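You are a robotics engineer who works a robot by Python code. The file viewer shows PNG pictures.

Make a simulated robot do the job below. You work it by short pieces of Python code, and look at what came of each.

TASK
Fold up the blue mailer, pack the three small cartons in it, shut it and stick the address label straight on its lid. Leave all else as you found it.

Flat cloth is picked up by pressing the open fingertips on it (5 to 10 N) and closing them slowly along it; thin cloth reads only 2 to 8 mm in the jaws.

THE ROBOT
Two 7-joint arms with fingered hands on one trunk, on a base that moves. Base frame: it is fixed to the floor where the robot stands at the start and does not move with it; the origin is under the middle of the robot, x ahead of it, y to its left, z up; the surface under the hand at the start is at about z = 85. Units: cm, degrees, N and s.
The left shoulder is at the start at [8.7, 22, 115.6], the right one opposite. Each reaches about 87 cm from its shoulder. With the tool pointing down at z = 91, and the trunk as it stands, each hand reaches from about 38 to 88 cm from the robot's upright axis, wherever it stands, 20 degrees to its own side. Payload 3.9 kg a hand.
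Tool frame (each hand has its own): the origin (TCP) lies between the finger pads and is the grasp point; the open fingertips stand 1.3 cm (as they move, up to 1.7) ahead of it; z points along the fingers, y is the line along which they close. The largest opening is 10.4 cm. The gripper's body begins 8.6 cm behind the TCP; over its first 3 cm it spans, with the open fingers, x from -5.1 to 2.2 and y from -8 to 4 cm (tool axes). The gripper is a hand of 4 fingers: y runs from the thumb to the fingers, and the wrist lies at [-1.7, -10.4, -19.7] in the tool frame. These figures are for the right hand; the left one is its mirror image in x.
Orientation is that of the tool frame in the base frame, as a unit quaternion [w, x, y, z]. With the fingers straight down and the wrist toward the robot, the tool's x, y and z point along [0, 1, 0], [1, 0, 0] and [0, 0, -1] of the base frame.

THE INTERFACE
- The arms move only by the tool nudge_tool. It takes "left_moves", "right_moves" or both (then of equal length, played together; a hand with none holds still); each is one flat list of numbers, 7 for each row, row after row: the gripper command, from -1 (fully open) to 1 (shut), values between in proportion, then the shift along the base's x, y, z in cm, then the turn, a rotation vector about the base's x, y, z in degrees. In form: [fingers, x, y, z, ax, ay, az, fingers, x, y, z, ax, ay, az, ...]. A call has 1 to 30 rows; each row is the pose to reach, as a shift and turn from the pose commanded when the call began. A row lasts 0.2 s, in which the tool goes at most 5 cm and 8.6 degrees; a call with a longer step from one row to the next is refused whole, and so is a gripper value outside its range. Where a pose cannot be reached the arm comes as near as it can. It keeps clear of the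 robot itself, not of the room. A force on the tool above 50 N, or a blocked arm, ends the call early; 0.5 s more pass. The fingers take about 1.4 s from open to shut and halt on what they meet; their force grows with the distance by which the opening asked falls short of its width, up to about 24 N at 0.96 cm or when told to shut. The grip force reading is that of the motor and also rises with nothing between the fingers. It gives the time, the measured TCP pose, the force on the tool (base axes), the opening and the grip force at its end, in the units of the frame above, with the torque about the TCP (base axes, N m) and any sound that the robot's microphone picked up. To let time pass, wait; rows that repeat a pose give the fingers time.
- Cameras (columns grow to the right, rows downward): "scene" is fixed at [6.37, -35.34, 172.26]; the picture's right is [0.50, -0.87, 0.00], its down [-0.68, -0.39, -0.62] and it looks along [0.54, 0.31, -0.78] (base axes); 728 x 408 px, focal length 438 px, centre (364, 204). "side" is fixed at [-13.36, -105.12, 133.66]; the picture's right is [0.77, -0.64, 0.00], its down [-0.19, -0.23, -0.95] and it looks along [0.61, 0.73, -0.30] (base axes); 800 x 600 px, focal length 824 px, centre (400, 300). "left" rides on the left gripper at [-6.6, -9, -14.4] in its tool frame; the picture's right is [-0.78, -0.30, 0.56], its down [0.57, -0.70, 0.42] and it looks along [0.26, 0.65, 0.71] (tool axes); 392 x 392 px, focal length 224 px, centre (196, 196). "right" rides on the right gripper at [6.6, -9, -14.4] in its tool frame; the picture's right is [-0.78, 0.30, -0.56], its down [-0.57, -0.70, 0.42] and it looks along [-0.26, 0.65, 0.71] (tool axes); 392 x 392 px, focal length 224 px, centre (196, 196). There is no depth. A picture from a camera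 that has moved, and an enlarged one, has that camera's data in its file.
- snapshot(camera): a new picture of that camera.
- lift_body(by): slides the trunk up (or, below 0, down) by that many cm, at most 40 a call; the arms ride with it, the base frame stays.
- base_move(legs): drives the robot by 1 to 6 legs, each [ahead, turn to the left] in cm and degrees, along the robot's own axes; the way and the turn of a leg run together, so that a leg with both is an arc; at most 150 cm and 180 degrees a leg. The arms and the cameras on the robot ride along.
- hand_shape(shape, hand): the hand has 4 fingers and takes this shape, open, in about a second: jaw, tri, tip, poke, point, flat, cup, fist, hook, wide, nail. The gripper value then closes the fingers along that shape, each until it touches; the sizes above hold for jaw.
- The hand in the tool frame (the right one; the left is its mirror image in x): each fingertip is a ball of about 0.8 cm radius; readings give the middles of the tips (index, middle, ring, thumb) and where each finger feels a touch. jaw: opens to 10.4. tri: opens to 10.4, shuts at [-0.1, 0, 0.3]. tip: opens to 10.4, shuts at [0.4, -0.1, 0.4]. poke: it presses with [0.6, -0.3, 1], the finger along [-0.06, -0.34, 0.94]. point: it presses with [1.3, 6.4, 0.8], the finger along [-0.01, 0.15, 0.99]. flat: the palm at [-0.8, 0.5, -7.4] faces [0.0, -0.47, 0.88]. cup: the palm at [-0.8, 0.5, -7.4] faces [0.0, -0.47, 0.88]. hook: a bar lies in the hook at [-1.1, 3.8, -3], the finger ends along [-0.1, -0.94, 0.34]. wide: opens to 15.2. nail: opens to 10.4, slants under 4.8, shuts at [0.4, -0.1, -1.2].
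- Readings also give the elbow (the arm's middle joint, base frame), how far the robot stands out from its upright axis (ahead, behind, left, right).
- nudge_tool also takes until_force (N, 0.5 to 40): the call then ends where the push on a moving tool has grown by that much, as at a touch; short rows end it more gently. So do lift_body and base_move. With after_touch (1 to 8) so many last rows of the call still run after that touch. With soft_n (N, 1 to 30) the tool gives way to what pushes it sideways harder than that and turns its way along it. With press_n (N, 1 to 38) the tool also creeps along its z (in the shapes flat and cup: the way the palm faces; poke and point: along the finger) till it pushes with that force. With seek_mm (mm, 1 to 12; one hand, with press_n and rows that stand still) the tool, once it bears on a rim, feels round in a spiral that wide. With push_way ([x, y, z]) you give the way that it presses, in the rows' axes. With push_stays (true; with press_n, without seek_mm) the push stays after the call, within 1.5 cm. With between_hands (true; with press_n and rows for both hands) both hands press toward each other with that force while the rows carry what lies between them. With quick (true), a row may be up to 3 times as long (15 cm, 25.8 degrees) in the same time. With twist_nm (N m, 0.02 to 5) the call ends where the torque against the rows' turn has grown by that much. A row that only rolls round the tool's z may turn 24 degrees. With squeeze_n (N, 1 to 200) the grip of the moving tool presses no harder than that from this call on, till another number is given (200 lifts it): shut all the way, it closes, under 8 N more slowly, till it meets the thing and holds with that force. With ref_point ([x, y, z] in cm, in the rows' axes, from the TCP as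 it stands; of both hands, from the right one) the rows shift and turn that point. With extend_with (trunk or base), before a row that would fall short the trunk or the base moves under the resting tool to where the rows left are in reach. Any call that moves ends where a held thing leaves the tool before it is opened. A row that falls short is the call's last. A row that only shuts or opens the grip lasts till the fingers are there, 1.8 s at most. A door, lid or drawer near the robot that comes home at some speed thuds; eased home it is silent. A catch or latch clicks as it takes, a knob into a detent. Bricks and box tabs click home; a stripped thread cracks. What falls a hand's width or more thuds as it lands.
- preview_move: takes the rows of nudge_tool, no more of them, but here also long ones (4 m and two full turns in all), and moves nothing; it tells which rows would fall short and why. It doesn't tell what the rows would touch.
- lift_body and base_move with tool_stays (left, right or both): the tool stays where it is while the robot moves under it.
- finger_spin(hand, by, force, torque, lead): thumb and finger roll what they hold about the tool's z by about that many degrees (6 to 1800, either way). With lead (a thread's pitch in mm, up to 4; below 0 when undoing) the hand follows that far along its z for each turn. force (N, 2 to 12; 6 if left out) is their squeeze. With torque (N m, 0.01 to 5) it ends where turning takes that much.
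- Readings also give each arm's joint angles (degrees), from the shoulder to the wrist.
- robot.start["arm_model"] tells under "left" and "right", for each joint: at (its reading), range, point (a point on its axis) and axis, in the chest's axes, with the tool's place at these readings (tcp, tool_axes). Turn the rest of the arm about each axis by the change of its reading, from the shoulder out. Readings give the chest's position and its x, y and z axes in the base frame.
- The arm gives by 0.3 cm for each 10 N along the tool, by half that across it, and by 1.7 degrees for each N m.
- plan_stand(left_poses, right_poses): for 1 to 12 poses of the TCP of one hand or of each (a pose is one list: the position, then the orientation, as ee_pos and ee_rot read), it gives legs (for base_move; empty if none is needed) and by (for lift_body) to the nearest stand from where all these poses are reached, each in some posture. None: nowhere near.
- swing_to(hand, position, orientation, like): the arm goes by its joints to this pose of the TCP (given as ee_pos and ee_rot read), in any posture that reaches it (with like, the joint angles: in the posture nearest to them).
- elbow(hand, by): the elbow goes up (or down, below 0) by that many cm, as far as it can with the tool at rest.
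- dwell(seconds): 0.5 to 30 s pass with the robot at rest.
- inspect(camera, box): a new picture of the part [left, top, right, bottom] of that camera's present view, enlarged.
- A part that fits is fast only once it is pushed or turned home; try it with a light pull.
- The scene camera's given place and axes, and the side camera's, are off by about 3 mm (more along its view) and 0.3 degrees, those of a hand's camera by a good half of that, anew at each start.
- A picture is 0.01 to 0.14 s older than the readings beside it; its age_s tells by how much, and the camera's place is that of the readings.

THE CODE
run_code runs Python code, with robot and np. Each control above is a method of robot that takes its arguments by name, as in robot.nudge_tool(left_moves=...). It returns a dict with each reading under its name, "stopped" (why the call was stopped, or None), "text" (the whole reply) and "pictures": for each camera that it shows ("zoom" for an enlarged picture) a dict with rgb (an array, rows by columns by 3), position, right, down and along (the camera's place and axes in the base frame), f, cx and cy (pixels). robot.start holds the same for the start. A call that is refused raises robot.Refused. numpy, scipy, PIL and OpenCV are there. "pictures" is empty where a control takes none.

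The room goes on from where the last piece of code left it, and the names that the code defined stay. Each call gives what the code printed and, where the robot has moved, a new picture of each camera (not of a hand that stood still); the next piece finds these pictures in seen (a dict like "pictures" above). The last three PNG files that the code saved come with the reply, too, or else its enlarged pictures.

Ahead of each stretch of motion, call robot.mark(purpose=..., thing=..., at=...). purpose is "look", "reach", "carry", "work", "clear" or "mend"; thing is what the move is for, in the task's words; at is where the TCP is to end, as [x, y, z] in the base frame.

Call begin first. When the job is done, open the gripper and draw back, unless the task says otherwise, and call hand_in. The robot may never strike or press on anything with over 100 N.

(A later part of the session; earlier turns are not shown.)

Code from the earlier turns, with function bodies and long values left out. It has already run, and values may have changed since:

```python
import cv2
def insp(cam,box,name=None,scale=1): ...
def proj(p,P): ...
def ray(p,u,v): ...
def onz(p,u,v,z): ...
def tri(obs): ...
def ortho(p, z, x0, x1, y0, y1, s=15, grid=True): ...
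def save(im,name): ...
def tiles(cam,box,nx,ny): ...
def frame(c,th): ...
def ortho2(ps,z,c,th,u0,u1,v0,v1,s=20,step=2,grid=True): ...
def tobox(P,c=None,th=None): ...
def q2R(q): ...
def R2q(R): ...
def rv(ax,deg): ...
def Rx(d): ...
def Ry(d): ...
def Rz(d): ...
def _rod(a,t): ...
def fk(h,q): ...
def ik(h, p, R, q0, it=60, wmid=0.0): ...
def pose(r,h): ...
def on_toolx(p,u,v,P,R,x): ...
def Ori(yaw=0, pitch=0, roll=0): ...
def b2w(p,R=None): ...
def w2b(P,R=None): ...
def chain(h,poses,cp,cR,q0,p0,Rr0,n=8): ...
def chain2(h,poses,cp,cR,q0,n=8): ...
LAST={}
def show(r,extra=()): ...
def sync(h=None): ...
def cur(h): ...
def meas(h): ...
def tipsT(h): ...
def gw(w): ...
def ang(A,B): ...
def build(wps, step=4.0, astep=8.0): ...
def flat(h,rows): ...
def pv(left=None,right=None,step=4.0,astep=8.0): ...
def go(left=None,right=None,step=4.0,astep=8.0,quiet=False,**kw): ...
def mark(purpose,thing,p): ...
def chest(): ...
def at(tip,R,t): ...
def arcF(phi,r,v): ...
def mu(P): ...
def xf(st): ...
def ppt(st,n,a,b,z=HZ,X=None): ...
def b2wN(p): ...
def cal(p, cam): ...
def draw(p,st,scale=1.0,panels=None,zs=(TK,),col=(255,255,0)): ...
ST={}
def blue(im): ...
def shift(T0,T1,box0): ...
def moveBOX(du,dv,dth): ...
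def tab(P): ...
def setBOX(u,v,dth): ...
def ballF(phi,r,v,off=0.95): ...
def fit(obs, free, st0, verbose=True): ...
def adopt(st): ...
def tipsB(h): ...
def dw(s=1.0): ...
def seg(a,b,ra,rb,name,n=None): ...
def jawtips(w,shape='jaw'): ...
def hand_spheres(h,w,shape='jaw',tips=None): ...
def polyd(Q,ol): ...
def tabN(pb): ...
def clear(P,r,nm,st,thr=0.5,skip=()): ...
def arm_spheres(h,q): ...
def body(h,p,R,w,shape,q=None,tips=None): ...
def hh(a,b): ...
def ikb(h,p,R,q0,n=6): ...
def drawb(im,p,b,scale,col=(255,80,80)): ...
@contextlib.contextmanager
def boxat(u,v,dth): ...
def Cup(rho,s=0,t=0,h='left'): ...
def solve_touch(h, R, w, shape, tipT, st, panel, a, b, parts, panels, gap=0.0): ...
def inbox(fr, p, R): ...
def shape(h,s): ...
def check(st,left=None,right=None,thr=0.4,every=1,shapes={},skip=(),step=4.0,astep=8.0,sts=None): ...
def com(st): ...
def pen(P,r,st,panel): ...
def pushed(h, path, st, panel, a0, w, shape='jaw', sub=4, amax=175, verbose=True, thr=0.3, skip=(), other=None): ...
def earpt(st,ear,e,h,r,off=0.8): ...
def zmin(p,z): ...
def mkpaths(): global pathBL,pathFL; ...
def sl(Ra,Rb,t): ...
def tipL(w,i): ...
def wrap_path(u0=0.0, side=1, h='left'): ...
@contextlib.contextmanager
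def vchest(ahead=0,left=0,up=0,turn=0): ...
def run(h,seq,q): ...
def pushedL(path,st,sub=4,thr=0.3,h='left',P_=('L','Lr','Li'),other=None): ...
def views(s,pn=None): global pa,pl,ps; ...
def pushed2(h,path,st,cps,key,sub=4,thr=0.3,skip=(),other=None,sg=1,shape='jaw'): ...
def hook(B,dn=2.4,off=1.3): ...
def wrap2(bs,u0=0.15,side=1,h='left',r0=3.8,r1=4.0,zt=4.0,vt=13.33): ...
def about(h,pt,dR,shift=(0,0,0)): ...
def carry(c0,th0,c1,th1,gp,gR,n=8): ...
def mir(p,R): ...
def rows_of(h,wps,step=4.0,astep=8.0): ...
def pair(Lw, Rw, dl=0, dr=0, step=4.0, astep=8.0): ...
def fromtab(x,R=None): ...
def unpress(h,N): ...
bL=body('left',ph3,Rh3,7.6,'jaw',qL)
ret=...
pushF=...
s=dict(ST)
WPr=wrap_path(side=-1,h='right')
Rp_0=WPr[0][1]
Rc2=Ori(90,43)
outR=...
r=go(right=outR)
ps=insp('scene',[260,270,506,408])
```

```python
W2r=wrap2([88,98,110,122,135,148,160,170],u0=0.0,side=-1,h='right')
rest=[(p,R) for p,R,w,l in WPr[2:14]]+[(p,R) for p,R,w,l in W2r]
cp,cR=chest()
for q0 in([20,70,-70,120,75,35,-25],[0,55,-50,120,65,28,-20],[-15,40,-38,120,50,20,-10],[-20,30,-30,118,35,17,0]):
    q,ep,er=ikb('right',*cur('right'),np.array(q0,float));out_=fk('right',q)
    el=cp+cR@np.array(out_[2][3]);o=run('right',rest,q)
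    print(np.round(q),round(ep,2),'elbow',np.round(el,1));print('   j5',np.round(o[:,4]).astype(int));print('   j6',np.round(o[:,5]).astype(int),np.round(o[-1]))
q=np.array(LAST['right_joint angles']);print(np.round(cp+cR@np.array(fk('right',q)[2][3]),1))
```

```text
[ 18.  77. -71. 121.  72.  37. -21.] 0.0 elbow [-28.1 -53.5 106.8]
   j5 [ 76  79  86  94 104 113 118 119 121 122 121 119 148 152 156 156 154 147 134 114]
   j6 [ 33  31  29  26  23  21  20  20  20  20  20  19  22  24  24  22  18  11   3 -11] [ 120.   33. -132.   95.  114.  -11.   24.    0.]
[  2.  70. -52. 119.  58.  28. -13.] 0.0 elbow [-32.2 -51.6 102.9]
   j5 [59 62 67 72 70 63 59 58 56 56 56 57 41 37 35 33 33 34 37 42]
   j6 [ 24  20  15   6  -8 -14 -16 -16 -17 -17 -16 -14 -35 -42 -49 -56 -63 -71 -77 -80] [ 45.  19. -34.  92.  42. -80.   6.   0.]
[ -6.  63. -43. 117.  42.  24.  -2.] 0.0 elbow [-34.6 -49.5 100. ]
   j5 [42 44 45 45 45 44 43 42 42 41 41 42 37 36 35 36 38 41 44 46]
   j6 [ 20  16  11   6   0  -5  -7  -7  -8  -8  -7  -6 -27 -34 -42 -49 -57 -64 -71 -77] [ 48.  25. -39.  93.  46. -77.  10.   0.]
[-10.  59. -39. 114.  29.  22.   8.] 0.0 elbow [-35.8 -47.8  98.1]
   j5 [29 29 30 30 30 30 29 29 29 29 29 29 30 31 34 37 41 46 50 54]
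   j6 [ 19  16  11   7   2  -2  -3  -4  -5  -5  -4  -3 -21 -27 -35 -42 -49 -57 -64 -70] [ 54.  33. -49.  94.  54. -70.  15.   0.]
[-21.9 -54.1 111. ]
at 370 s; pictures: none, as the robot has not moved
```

```python
r=robot.elbow(hand='right',by=-11.5);show(r);print(LAST['right_elbow'])
sync('right')
un=[(WPr[2][0]+[0,0,-0.7],WPr[2][1],gw(8),1)]
if not r['stopped'] and LAST['right_joint angles'][4]<58:
    r=go(right=un,quiet=True)
    mark('work','blue mailer right side wall (fold it up)',WPr[9][0])
    r=go(right=[(p,R,gw(8),1) for p,R,w,l in WPr[3:7]])
    s=dict(ST);s.update(R=48,Rr=7,Ri=7)
    ps=insp('scene',[260,270,506,408]);save(draw(ps,s,1.6),'a.png')
```

```text
t 371.6 stopped: None
left p [-7.83  2.98  1.72] F [-2.8  1.4 22. ] w 7.42 g 0.2 q [ 50  45 -42  84  71 -62 -12]
    tips [[-3.45, 1.64, 1.22], [-3.23, 3.88, 1.11], [-3.11, 6.12, 1.62], [-12.47, 3.26, 1.52]]
right p [ -0.96 -32.49  -5.5 ] F [-1.  -0.5  1. ] w 8.15 g 0.0 q [ -5  63 -44 116  42  23  -2]
    tips [[-2.13, -29.26, -2.02], [0.02, -29.21, -1.99], [2.47, -29.43, -1.72], [-0.9, -35.25, -9.58]]
  > left_still pressing with : 22
  > left_touch : [None, [1.03, 4.65, 1.32], None, None]
[-33.97, -49.59, 99.99]
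t 373.4 stopped: None
left p [-7.83  2.89  1.7 ] F [-2.4  1.  20.7] w 7.42 g 0.1 q [ 50  45 -42  84  71 -62 -12]
    tips [[-3.46, 1.56, 1.2], [-3.12, 3.77, 1.28], [-3.12, 6.04, 1.6], [-12.48, 3.16, 1.5]]
right p [ -1.24 -24.16   6.72] F [-0.5 -0.2 -0.4] w 8.08 g 0.0 q [ -1  50 -30 126  44   0  -3]
    tips [[-2.34, -21.15, 10.41], [-0.15, -21.23, 10.38], [2.26, -21.39, 10.66], [-1.24, -26.64, 2.47]]
  > left_still pressing with : 22
  > left_touch : [None, [1.0, 4.63, 1.32], None, None]
  > right_touch : [None, [-1.1, 6.49, -0.65], None, None]
  > right joints allow a turn about the tool's z of : [40.0, -270.0]
at 373 s; pictures: scene, right, side, a.png
```

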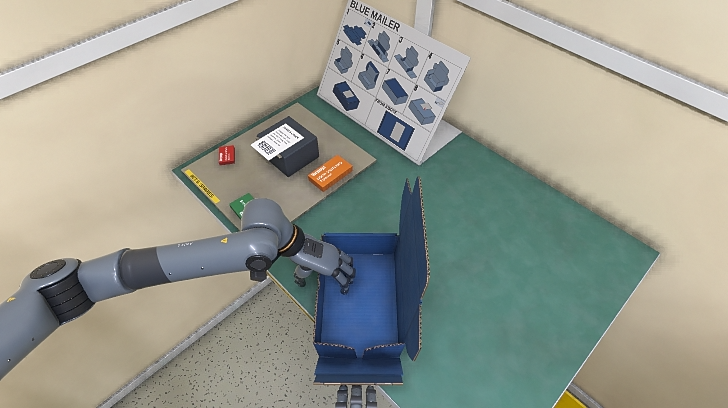

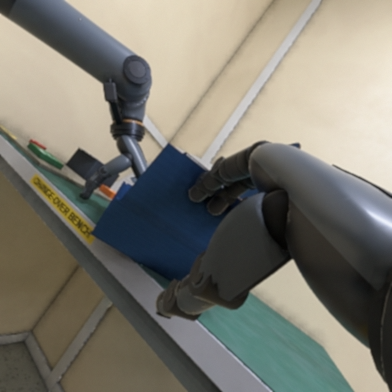

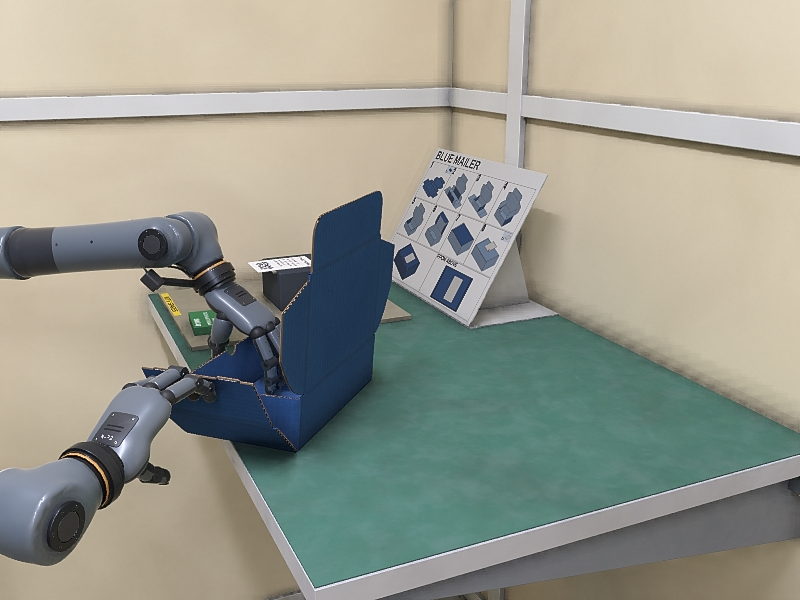

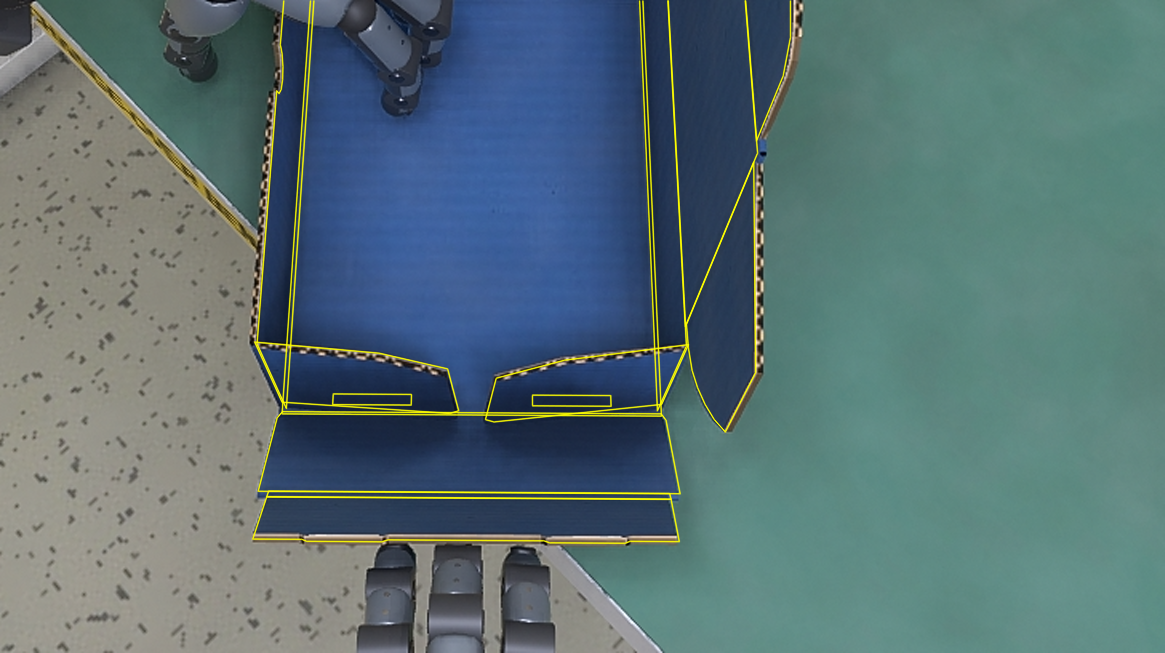

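```python
r=go(right=[(p,R,gw(8.4),2 if i==0 else 1) for i,(p,R,w,l) in enumerate(WPr[7:14])])
s=dict(ST);s.update(R=91,Rr=30,Ri=27,FR=95,BR=95)
ps=insp('scene',[260,270,506,408]);save(draw(ps,s,1.6),'a.png')
pa=insp('side',[150,320,350,470]);save(draw(pa,s,1.5,['base','F','B','FR','BR','R','Rr','Ri']),'b.png')
```

```text
t 375.5 stopped: None
left p [-7.81  2.89  1.72] F [-3.5  1.8 21.4] w 7.43 g 0.1 q [ 50  45 -42  84  71 -62 -12]
    tips [[-3.43, 1.56, 1.21], [-3.1, 3.77, 1.29], [-3.1, 6.04, 1.62], [-12.46, 3.16, 1.53]]
right p [ -1.12 -11.1    7.37] F [ 1.2 -1.6  1.4] w 8.45 g 0.1 q [ 17  29 -35 106  40  -5  -6]
    tips [[-2.15, -8.22, 11.39], [0.02, -8.1, 11.54], [2.26, -8.41, 11.54], [-0.99, -13.56, 2.84]]
  > left_still pressing with : 22
  > left_touch : [None, [0.91, 4.65, 1.33], None, None]
  > right_touch : [[1.14, 4.5, 0.99], [-1.12, 5.08, 1.23], None, None]
  > right joints allow a turn about the tool's z of : [20.0, -230.0]
at 375 s; pictures: scene, right, side, a.png, b.png
```

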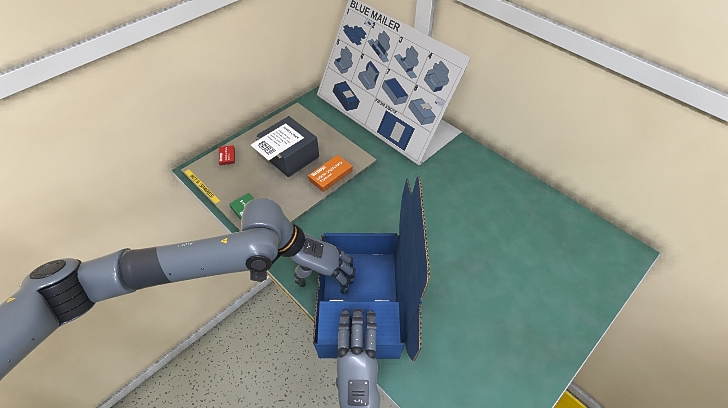

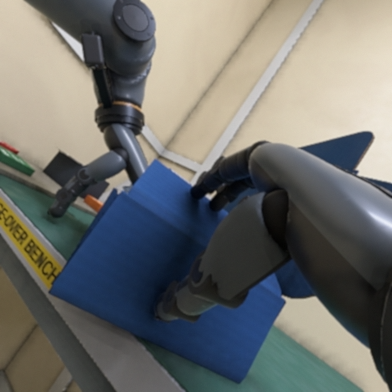

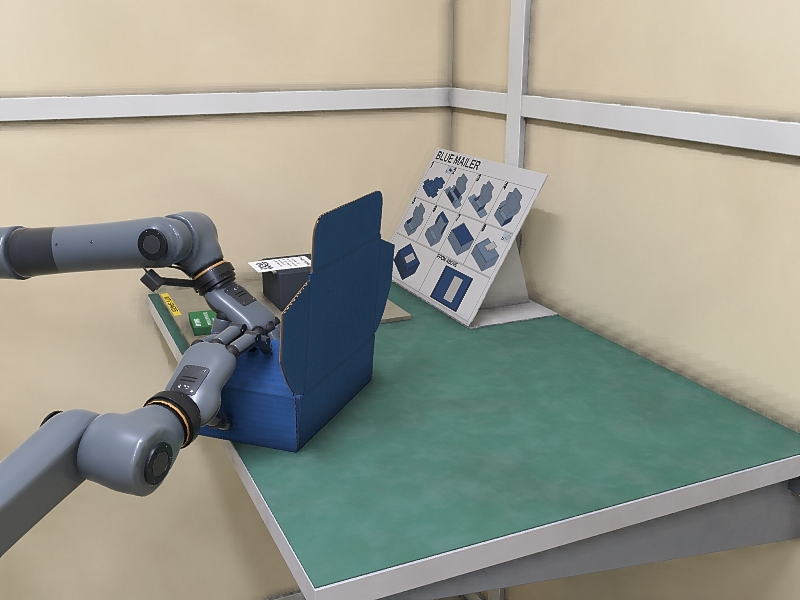

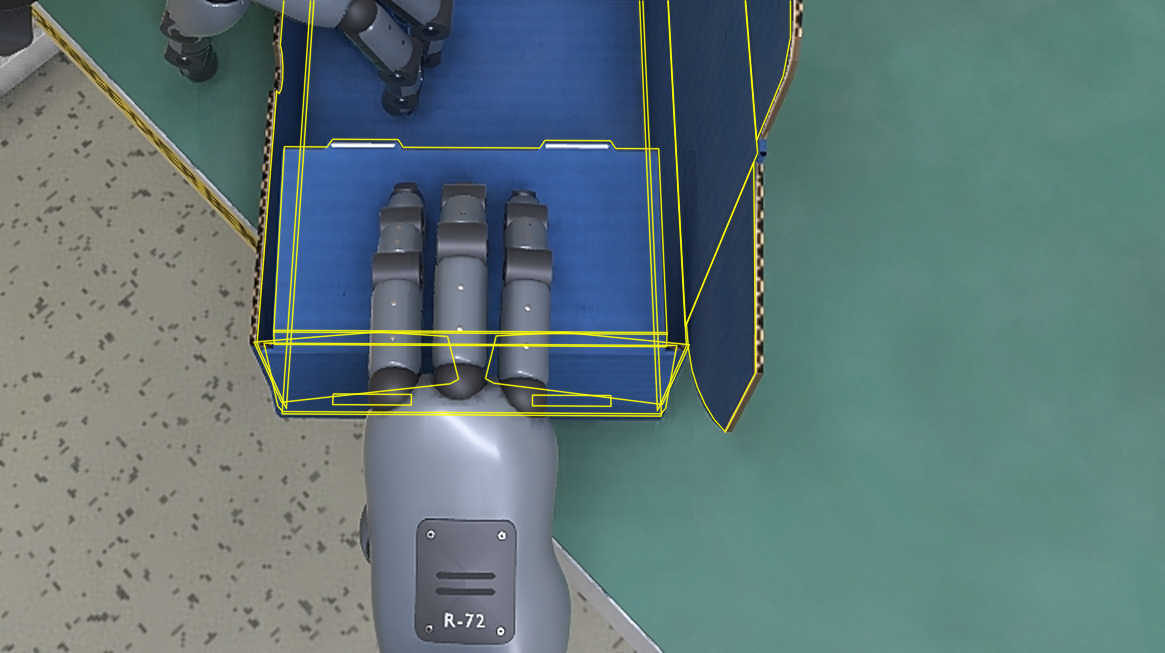

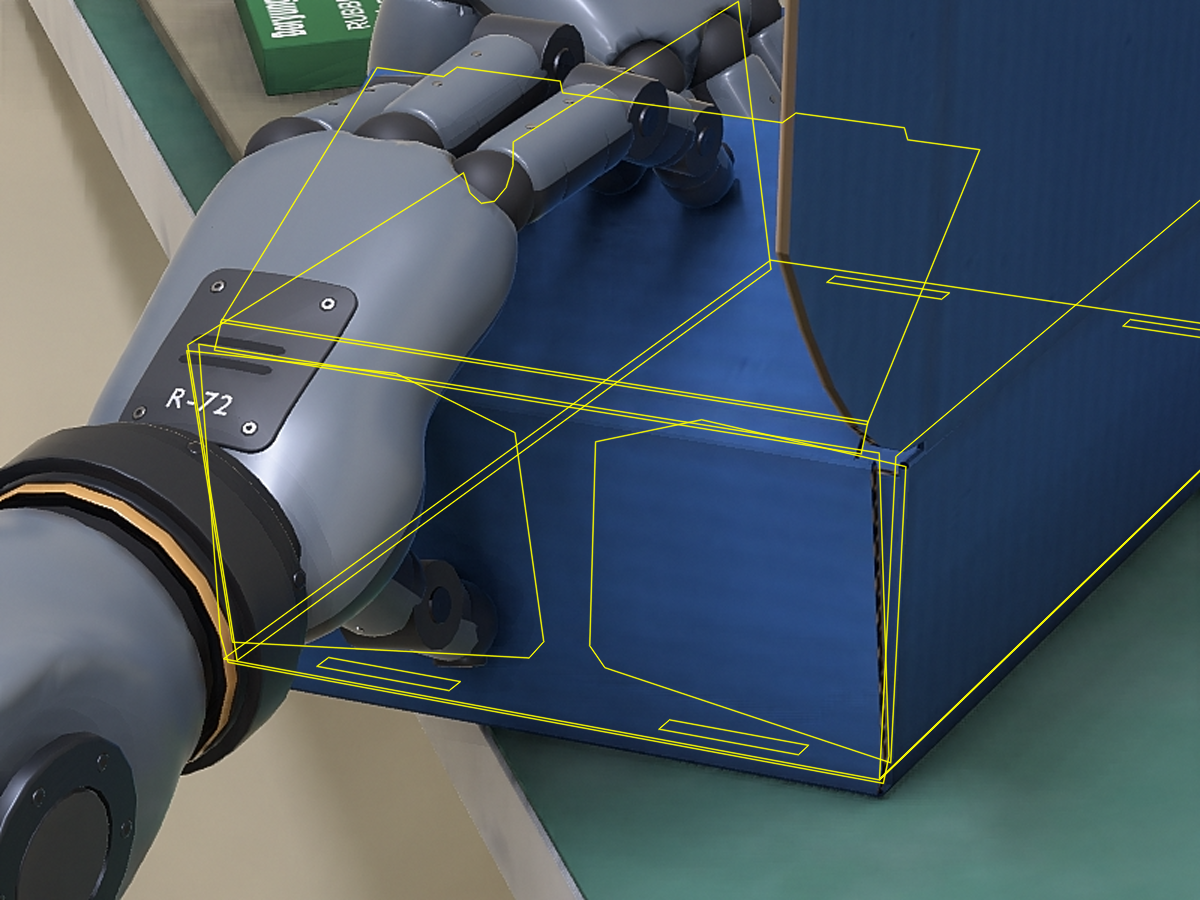

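```python
pl=insp('left',[190,0,392,202]);save(cv2.resize(pl['rgb'],None,fx=2.5,fy=2.5,interpolation=cv2.INTER_CUBIC),'a.png')
W2r=wrap2([72,85,98,110,122,135,148,160],u0=0.0,side=-1,h='right',r0=4.6,r1=4.3,zt=3.4)
s=dict(ST);s.update(R=90,Rr=28,Ri=28,FR=90,BR=90)
pushedL(W2r,s,h='right',P_=('R','Rr','Ri'),other=bL)
```

```text
b72 pit 52 w 7.3 [ -1.1 -10.9   7.2] L 90 b 72.5 middle3 0.0 [  0.  -25.1] {('thumb3', 'R'): 0.2}  [18, 28, -33, 107, 39, -15, -4] 8.0
b85 pit 45 w 6.8 [ -1.1 -10.6   6.7] L 90 b 85.5 middle3 0.0 [  0. -25.] {('thumb3', 'R'): 0.2}  [20, 26, -32, 107, 36, -25, -2] 7.5
b98 pit 38 w 6.2 [ -1.1 -10.5   6.2] L 90 b 98.5 middle3 0.0 [  0. -25.] {('thumb3', 'R'): 0.1}  [23, 26, -32, 107, 35, -33, 1] 7.2
b110 pit 32 w 5.6 [ -1.1 -10.5   5.7] L 90 b 110.5 index3 0.0 [ -2.1 -24.9] {('thumb3', 'R'): 0.1}  [26, 26, -33, 106, 35, -40, 3] 7.2
b122 pit 26 w 4.9 [ -1.1 -10.5   5.2] L 90 b 122.5 index3 0.0 [ -2.  -24.8] {('thumb3', 'R'): 0.1}  [29, 27, -34, 105, 36, -47, 5] 7.4
b135 pit 19 w 4.1 [ -1.1 -10.7   4.7] L 90 b 135.5 index3 0.0 [ -2.  -24.8] {('thumb3', 'R'): 0.1}  [33, 27, -35, 103, 38, -54, 7] 7.6
b148 pit 12 w 3.2 [ -1.1 -11.    4.3] L 90 b 148.5 index3 0.0 [ -1.9 -24.8] {('thumb3', 'R'): 0.1}  [37, 27, -37, 101, 40, -61, 8] 7.7
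b160 pit 6 w 2.4 [ -1.1 -11.3   4. ] L 90 b 160.5 index3 0.0 [ -1.9 -24.8] {('thumb3', 'R'): 0.1}  [41, 27, -38, 98, 43, -67, 9] 7.8
at 375 s; pictures: a.png
```

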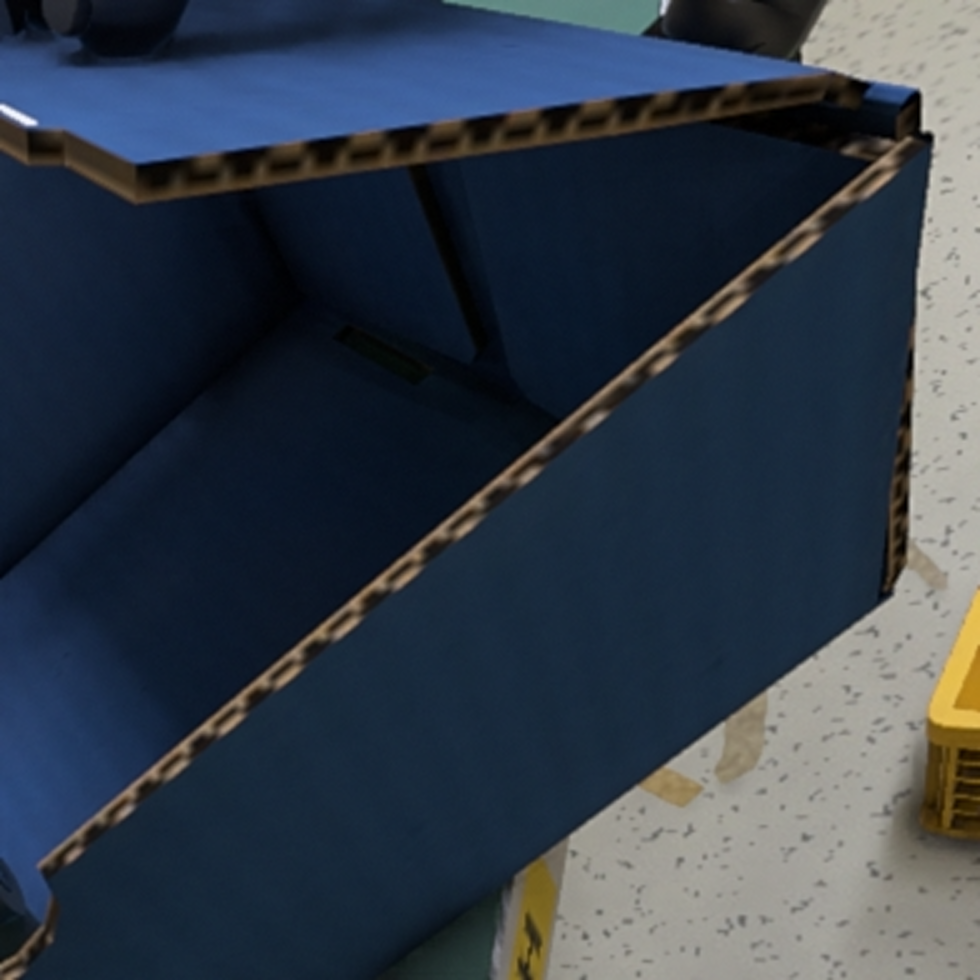

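```python
mark('work','blue mailer right inner wall (roll it over the ears)',W2r[-1][0])
r=go(right=[(p,R,gw(w),1 if i<2 else 2) for i,(p,R,w,l) in enumerate(W2r[:7])])
print(tipsT('right'))
pl=insp('left',[190,0,392,202]);save(cv2.resize(pl['rgb'],None,fx=2.5,fy=2.5,interpolation=cv2.INTER_CUBIC),'a.png')
ps=insp('scene',[290,290,440,374]);save(cv2.resize(ps['rgb'],None,fx=1.6,fy=1.6,interpolation=cv2.INTER_CUBIC),'b.png')
```

```text
t 378.4 stopped: None
left p [-7.8   2.89  1.73] F [-1.2  1.5 21.9] w 7.43 g 0.1 q [ 50  45 -42  84  71 -62 -12]
    tips [[-3.43, 1.55, 1.23], [-3.09, 3.75, 1.31], [-3.08, 6.02, 1.63], [-12.45, 3.17, 1.53]]
right p [ -1.15 -11.04   4.23] F [-0.8  2.3  2.5] w 4.08 g 4.7 q [ 37  27 -37 102  39 -61   9]
    tips [[-1.97, -8.15, 4.35], [-0.02, -8.02, 4.66], [2.16, -7.7, 5.0], [-1.17, -13.3, 3.49]]
  > left_still pressing with : 22
  > left_touch : [None, [0.99, 4.58, 1.28], None, None]
  > right_touch : [[0.88, 2.37, 0.68], None, None, [-0.01, -1.76, 0.43]]
  > right joints allow a turn about the tool's z of : [120.0, -120.0]
[[ 0.84  2.84  0.52]
 [-1.12  3.04  0.25]
 [-3.3   3.43  0.  ]
 [ 0.02 -2.37  0.22]]
at 378 s; pictures: scene, right, side, a.png, b.png
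```

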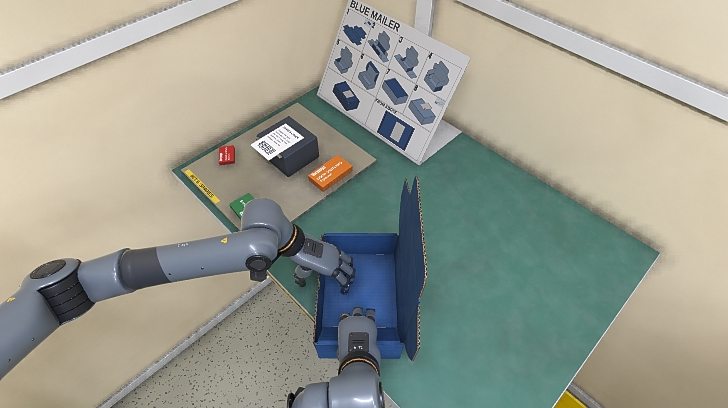

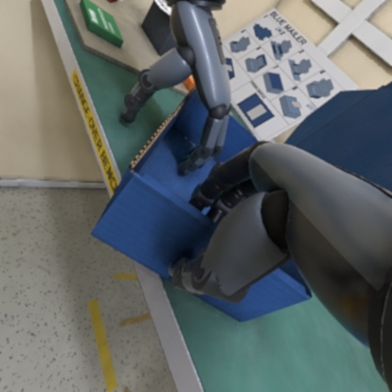

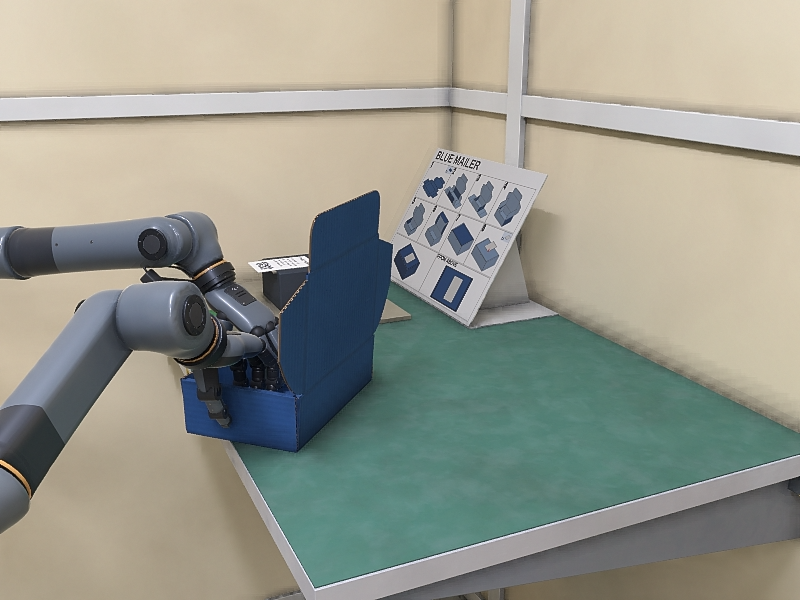

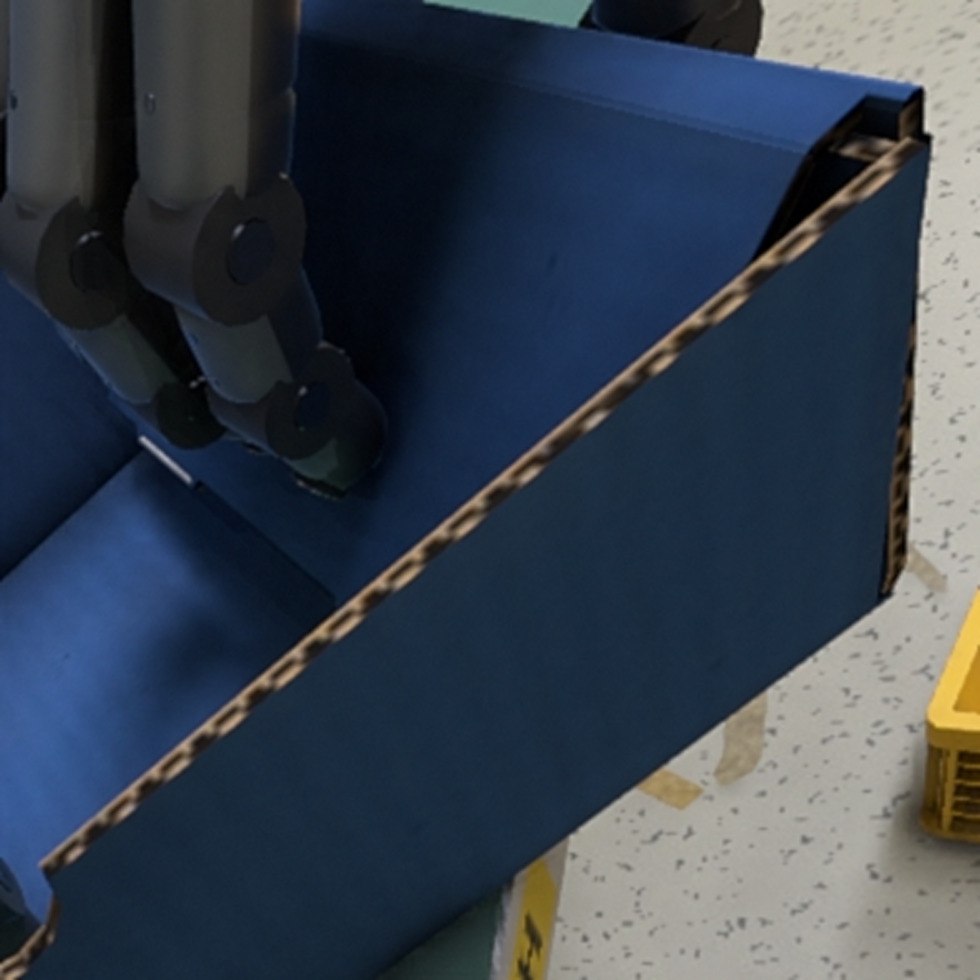

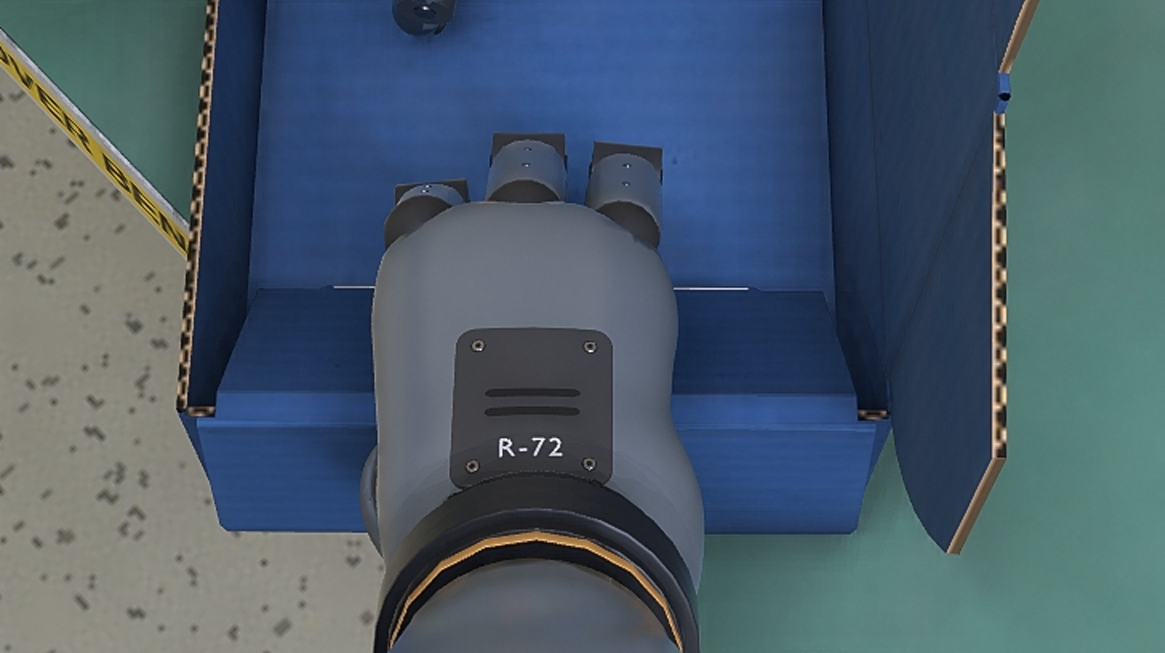

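```python
r=go(right=[(W2r[7][0]+[0,-0.1,0],W2r[7][1],gw(2.4),2),(np.array([-1.1,-11.9,3.9]),Ori(90,4),1,3),(np.array([-1.1,-12.15,3.95]),Ori(90,4),1,2)])
print(tipsT('right'))
pl=insp('left',[190,0,392,202]);save(cv2.resize(pl['rgb'],None,fx=2.5,fy=2.5,interpolation=cv2.INTER_CUBIC),'a.png')
```

```text
t 380.3 stopped: None
left p [-7.81  2.89  1.66] F [-2.  -0.1 21.8] w 7.38 g 0.0 q [ 50  45 -42  84  72 -62 -12]
    tips [[-3.44, 1.55, 1.16], [-3.1, 3.75, 1.23], [-3.09, 6.03, 1.55], [-12.45, 3.17, 1.46]]
right p [ -1.14 -12.13   3.76] F [-1.4  5.2  1. ] w 2.46 g 13.5 q [ 41  27 -38 100  42 -69  10]
    tips [[-2.01, -9.97, 3.54], [0.0, -9.93, 3.63], [1.99, -9.25, 4.09], [-1.22, -13.42, 3.52]]
  > left_still pressing with : 22
  > left_touch : [None, [0.93, 4.56, 1.14], None, None]
  > right_touch : [[0.83, 1.53, 0.52], [-1.18, 1.54, 0.55], None, [0.03, -0.62, 0.17]]
  > right joints allow a turn about the tool's z of : [110.0, -100.0]
[[ 0.89  2.13  0.39]
 [-1.12  2.2   0.31]
 [-3.1   2.93 -0.08]
 [ 0.07 -1.3   0.14]]
at 380 s; pictures: scene, right, side, a.png
```

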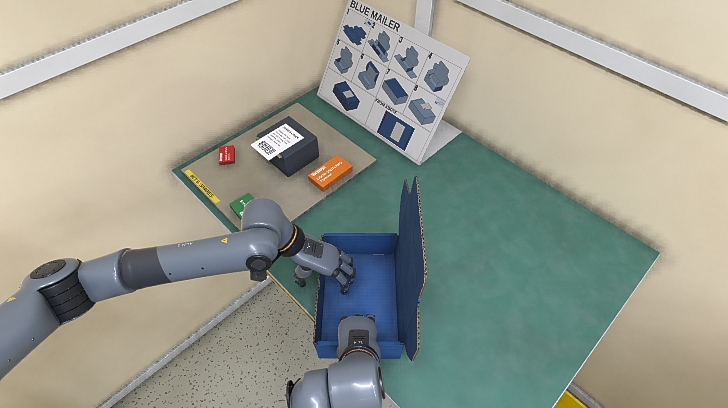

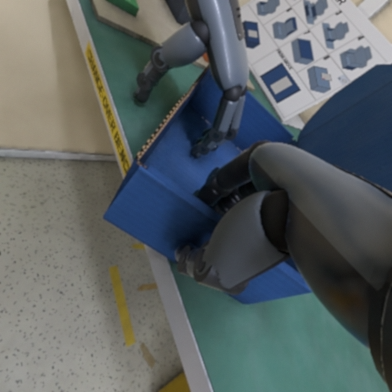

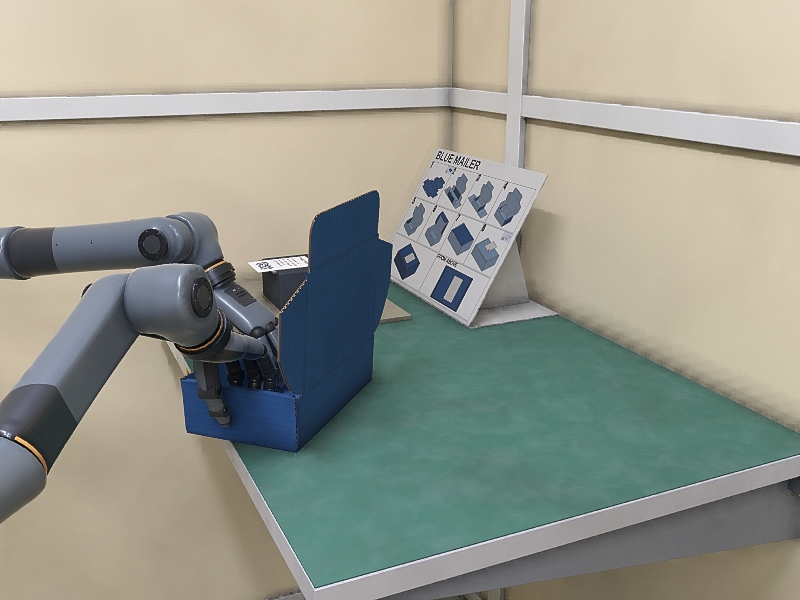

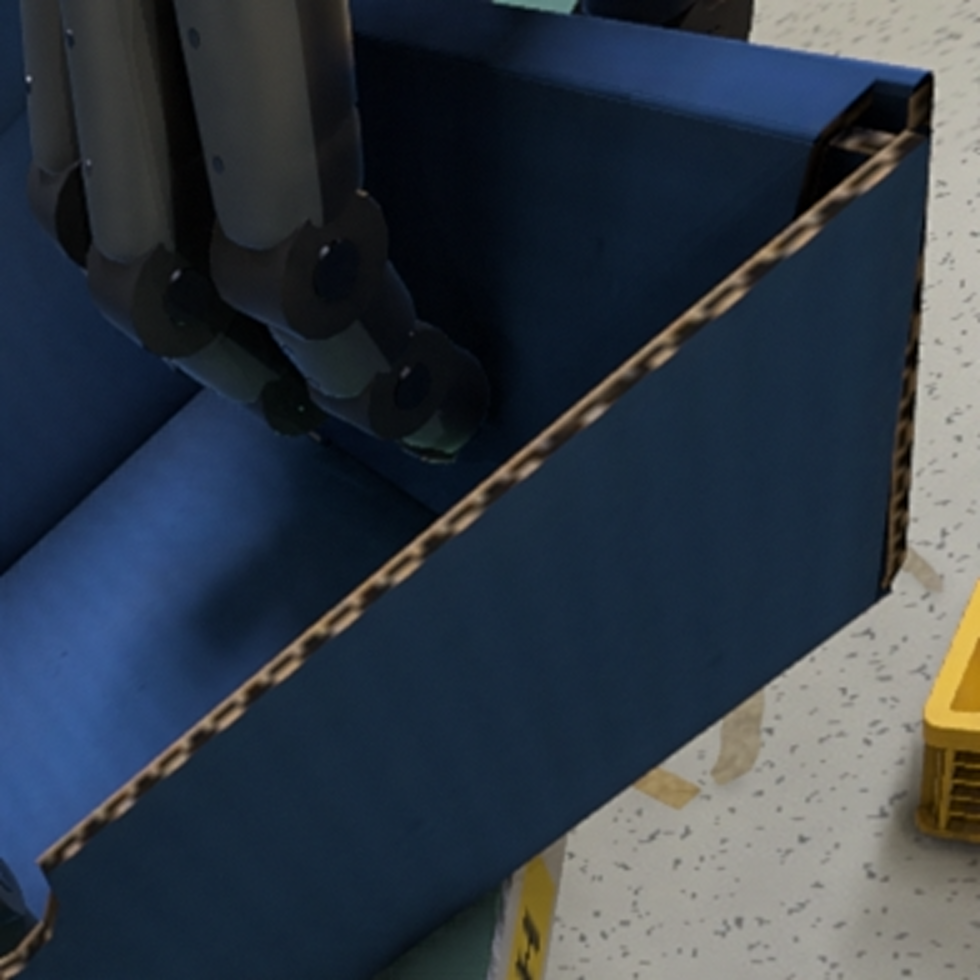

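```python
pt=np.array([-1.1,-13.0,3.7])
wp=[]
for a in(3,6,9):
    p_,R_=about('right',pt,Rx(a),(0,-0.1*a/9,0));wp.append((p_,R_,1,2))
print(np.round(wp[-1][1]-Ori(90,13),2).max())
r=go(right=wp)
print(tipsT('right'))
pl=insp('left',[190,0,392,202]);save(cv2.resize(pl['rgb'],None,fx=2.5,fy=2.5,interpolation=cv2.INTER_CUBIC),'a.png')
```

```text
-0.0
t 382.0 stopped: None
left p [-7.81  2.87  1.71] F [-2.6  1.9 21.4] w 7.39 g 0.1 q [ 50  45 -42  84  71 -62 -12]
    tips [[-3.43, 1.54, 1.21], [-3.1, 3.74, 1.29], [-3.1, 6.02, 1.61], [-12.46, 3.14, 1.51]]
right p [ -1.24 -12.43   3.72] F [-0.7 -2.7 -2.8] w 1.54 g 23.3 q [ 34  28 -36 104  39 -61   8]
    tips [[-2.02, -11.09, 3.7], [-0.11, -10.99, 3.87], [1.96, -10.86, 4.11], [-1.29, -13.26, 3.51]]
  > left_still pressing with : 22
  > left_touch : [None, [1.02, 4.58, 1.19], None, None]
  > right_touch : [[0.8, 0.62, 0.23], [-1.09, 0.79, 0.14], None, [0.09, -0.23, 0.12]]
  > right joints allow a turn about the tool's z of : [120.0, -180.0]
[[ 0.79  1.3   0.31]
 [-1.12  1.45  0.18]
 [-3.19  1.64 -0.02]
 [ 0.05 -0.85  0.02]]
at 382 s; pictures: scene, right, side, a.png
```

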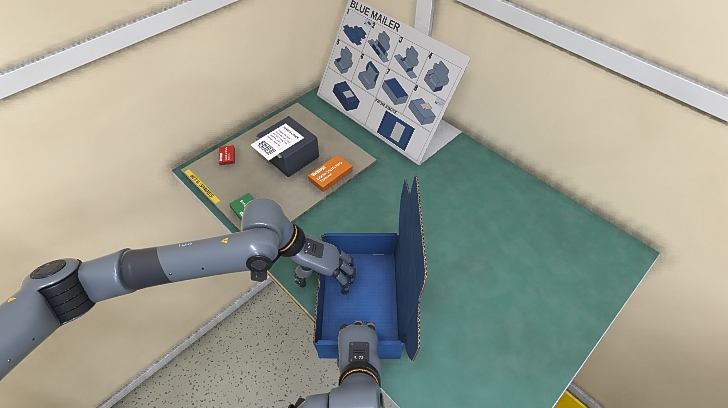

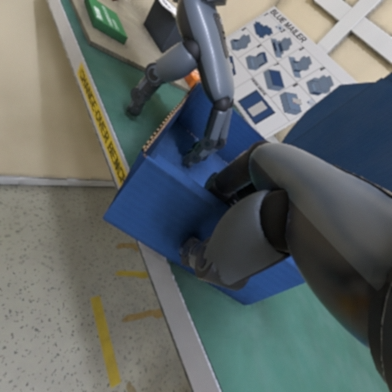

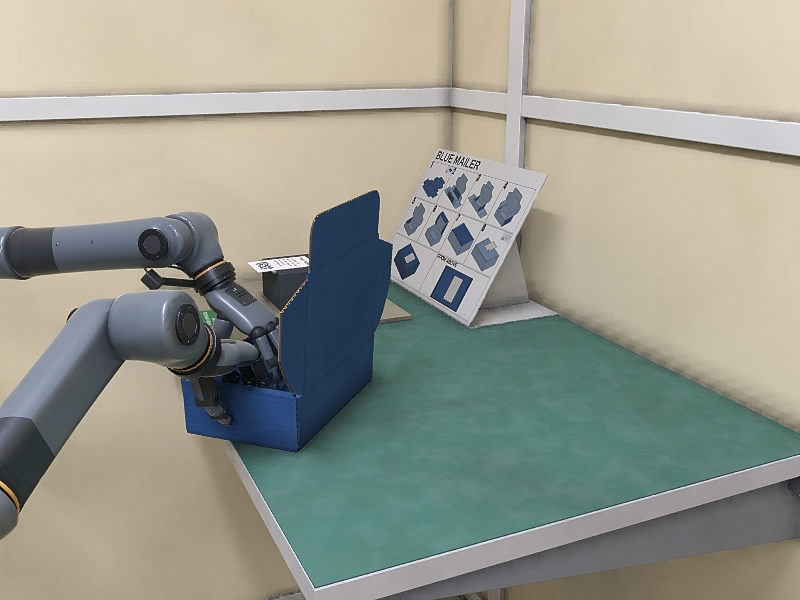

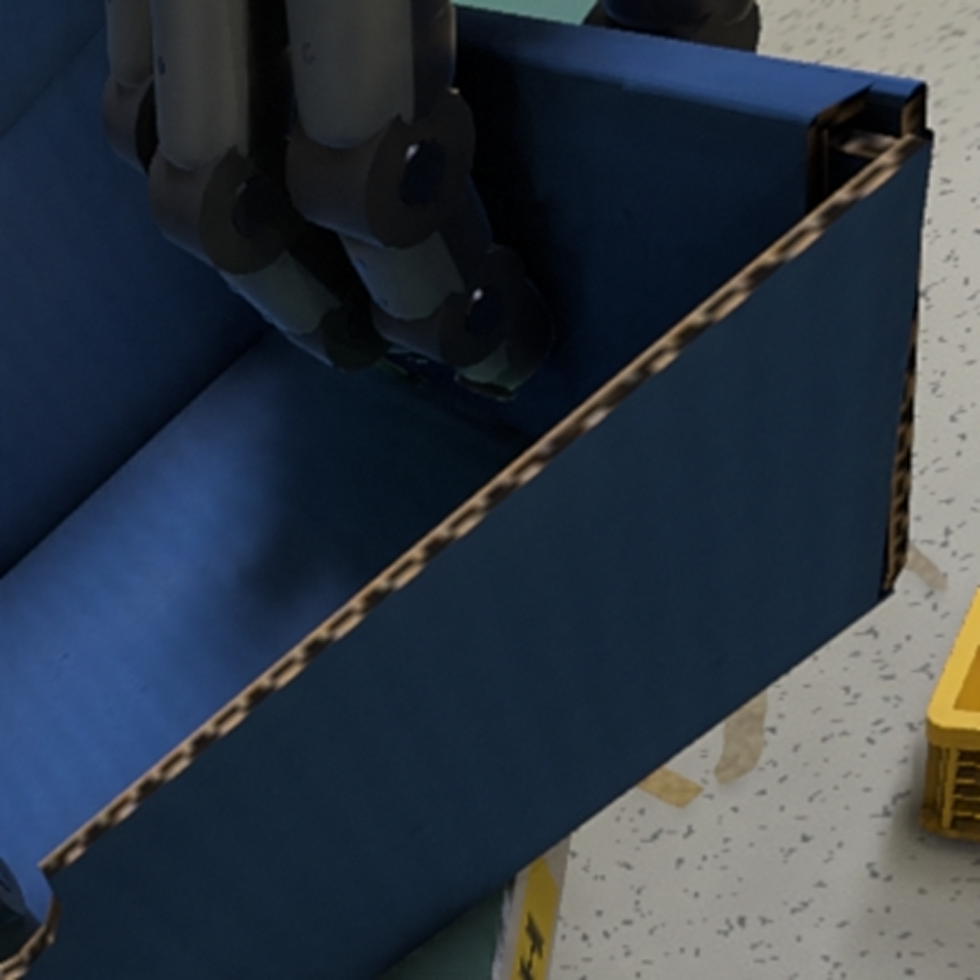

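```python
pt=np.array([-1.1,-12.1,3.7])
wp=[]
for a in(4,8,12,14):
    p_,R_=about('right',pt,Rx(-a),(0,0,-1.3*a/14));wp.append((p_,R_,1,2))
mark('work','blue mailer right inner wall (press the tabs home)',wp[-1][0])
r=go(right=wp,squeeze_n=9)
pl=insp('left',[190,0,392,202]);save(cv2.resize(pl['rgb'],None,fx=2.5,fy=2.5,interpolation=cv2.INTER_CUBIC),'a.png')
```

```text
t 384.1 stopped: None
left p [-7.82  2.86  1.4 ] F [-1.2  2.2 22.4] w 7.44 g 0.1 q [ 50  45 -42  84  71 -62 -12]
    tips [[-3.44, 1.53, 0.91], [-3.11, 3.74, 0.99], [-3.11, 6.01, 1.32], [-12.46, 3.13, 1.19]]
right p [ -1.11 -12.2    3.3 ] F [-1.  -1.5  5.7] w 1.23 g 9.2 q [ 44  26 -39  96  43 -73  10]
    tips [[-1.91, -11.0, 2.92], [0.05, -10.92, 3.06], [2.01, -10.71, 3.26], [-1.1, -13.12, 3.17]]
  > left_still pressing with : 22
  > left_touch : [None, [0.84, 4.7, 1.3], None, None]
  > right_touch : [[0.85, 0.61, 0.36], [-1.16, 0.59, 0.34], None, [0.06, -0.36, 0.11]]
  > right joints allow a turn about the tool's z of : [110.0, -90.0]
  > heard : click, click
at 384 s; pictures: scene, right, side, a.png
```

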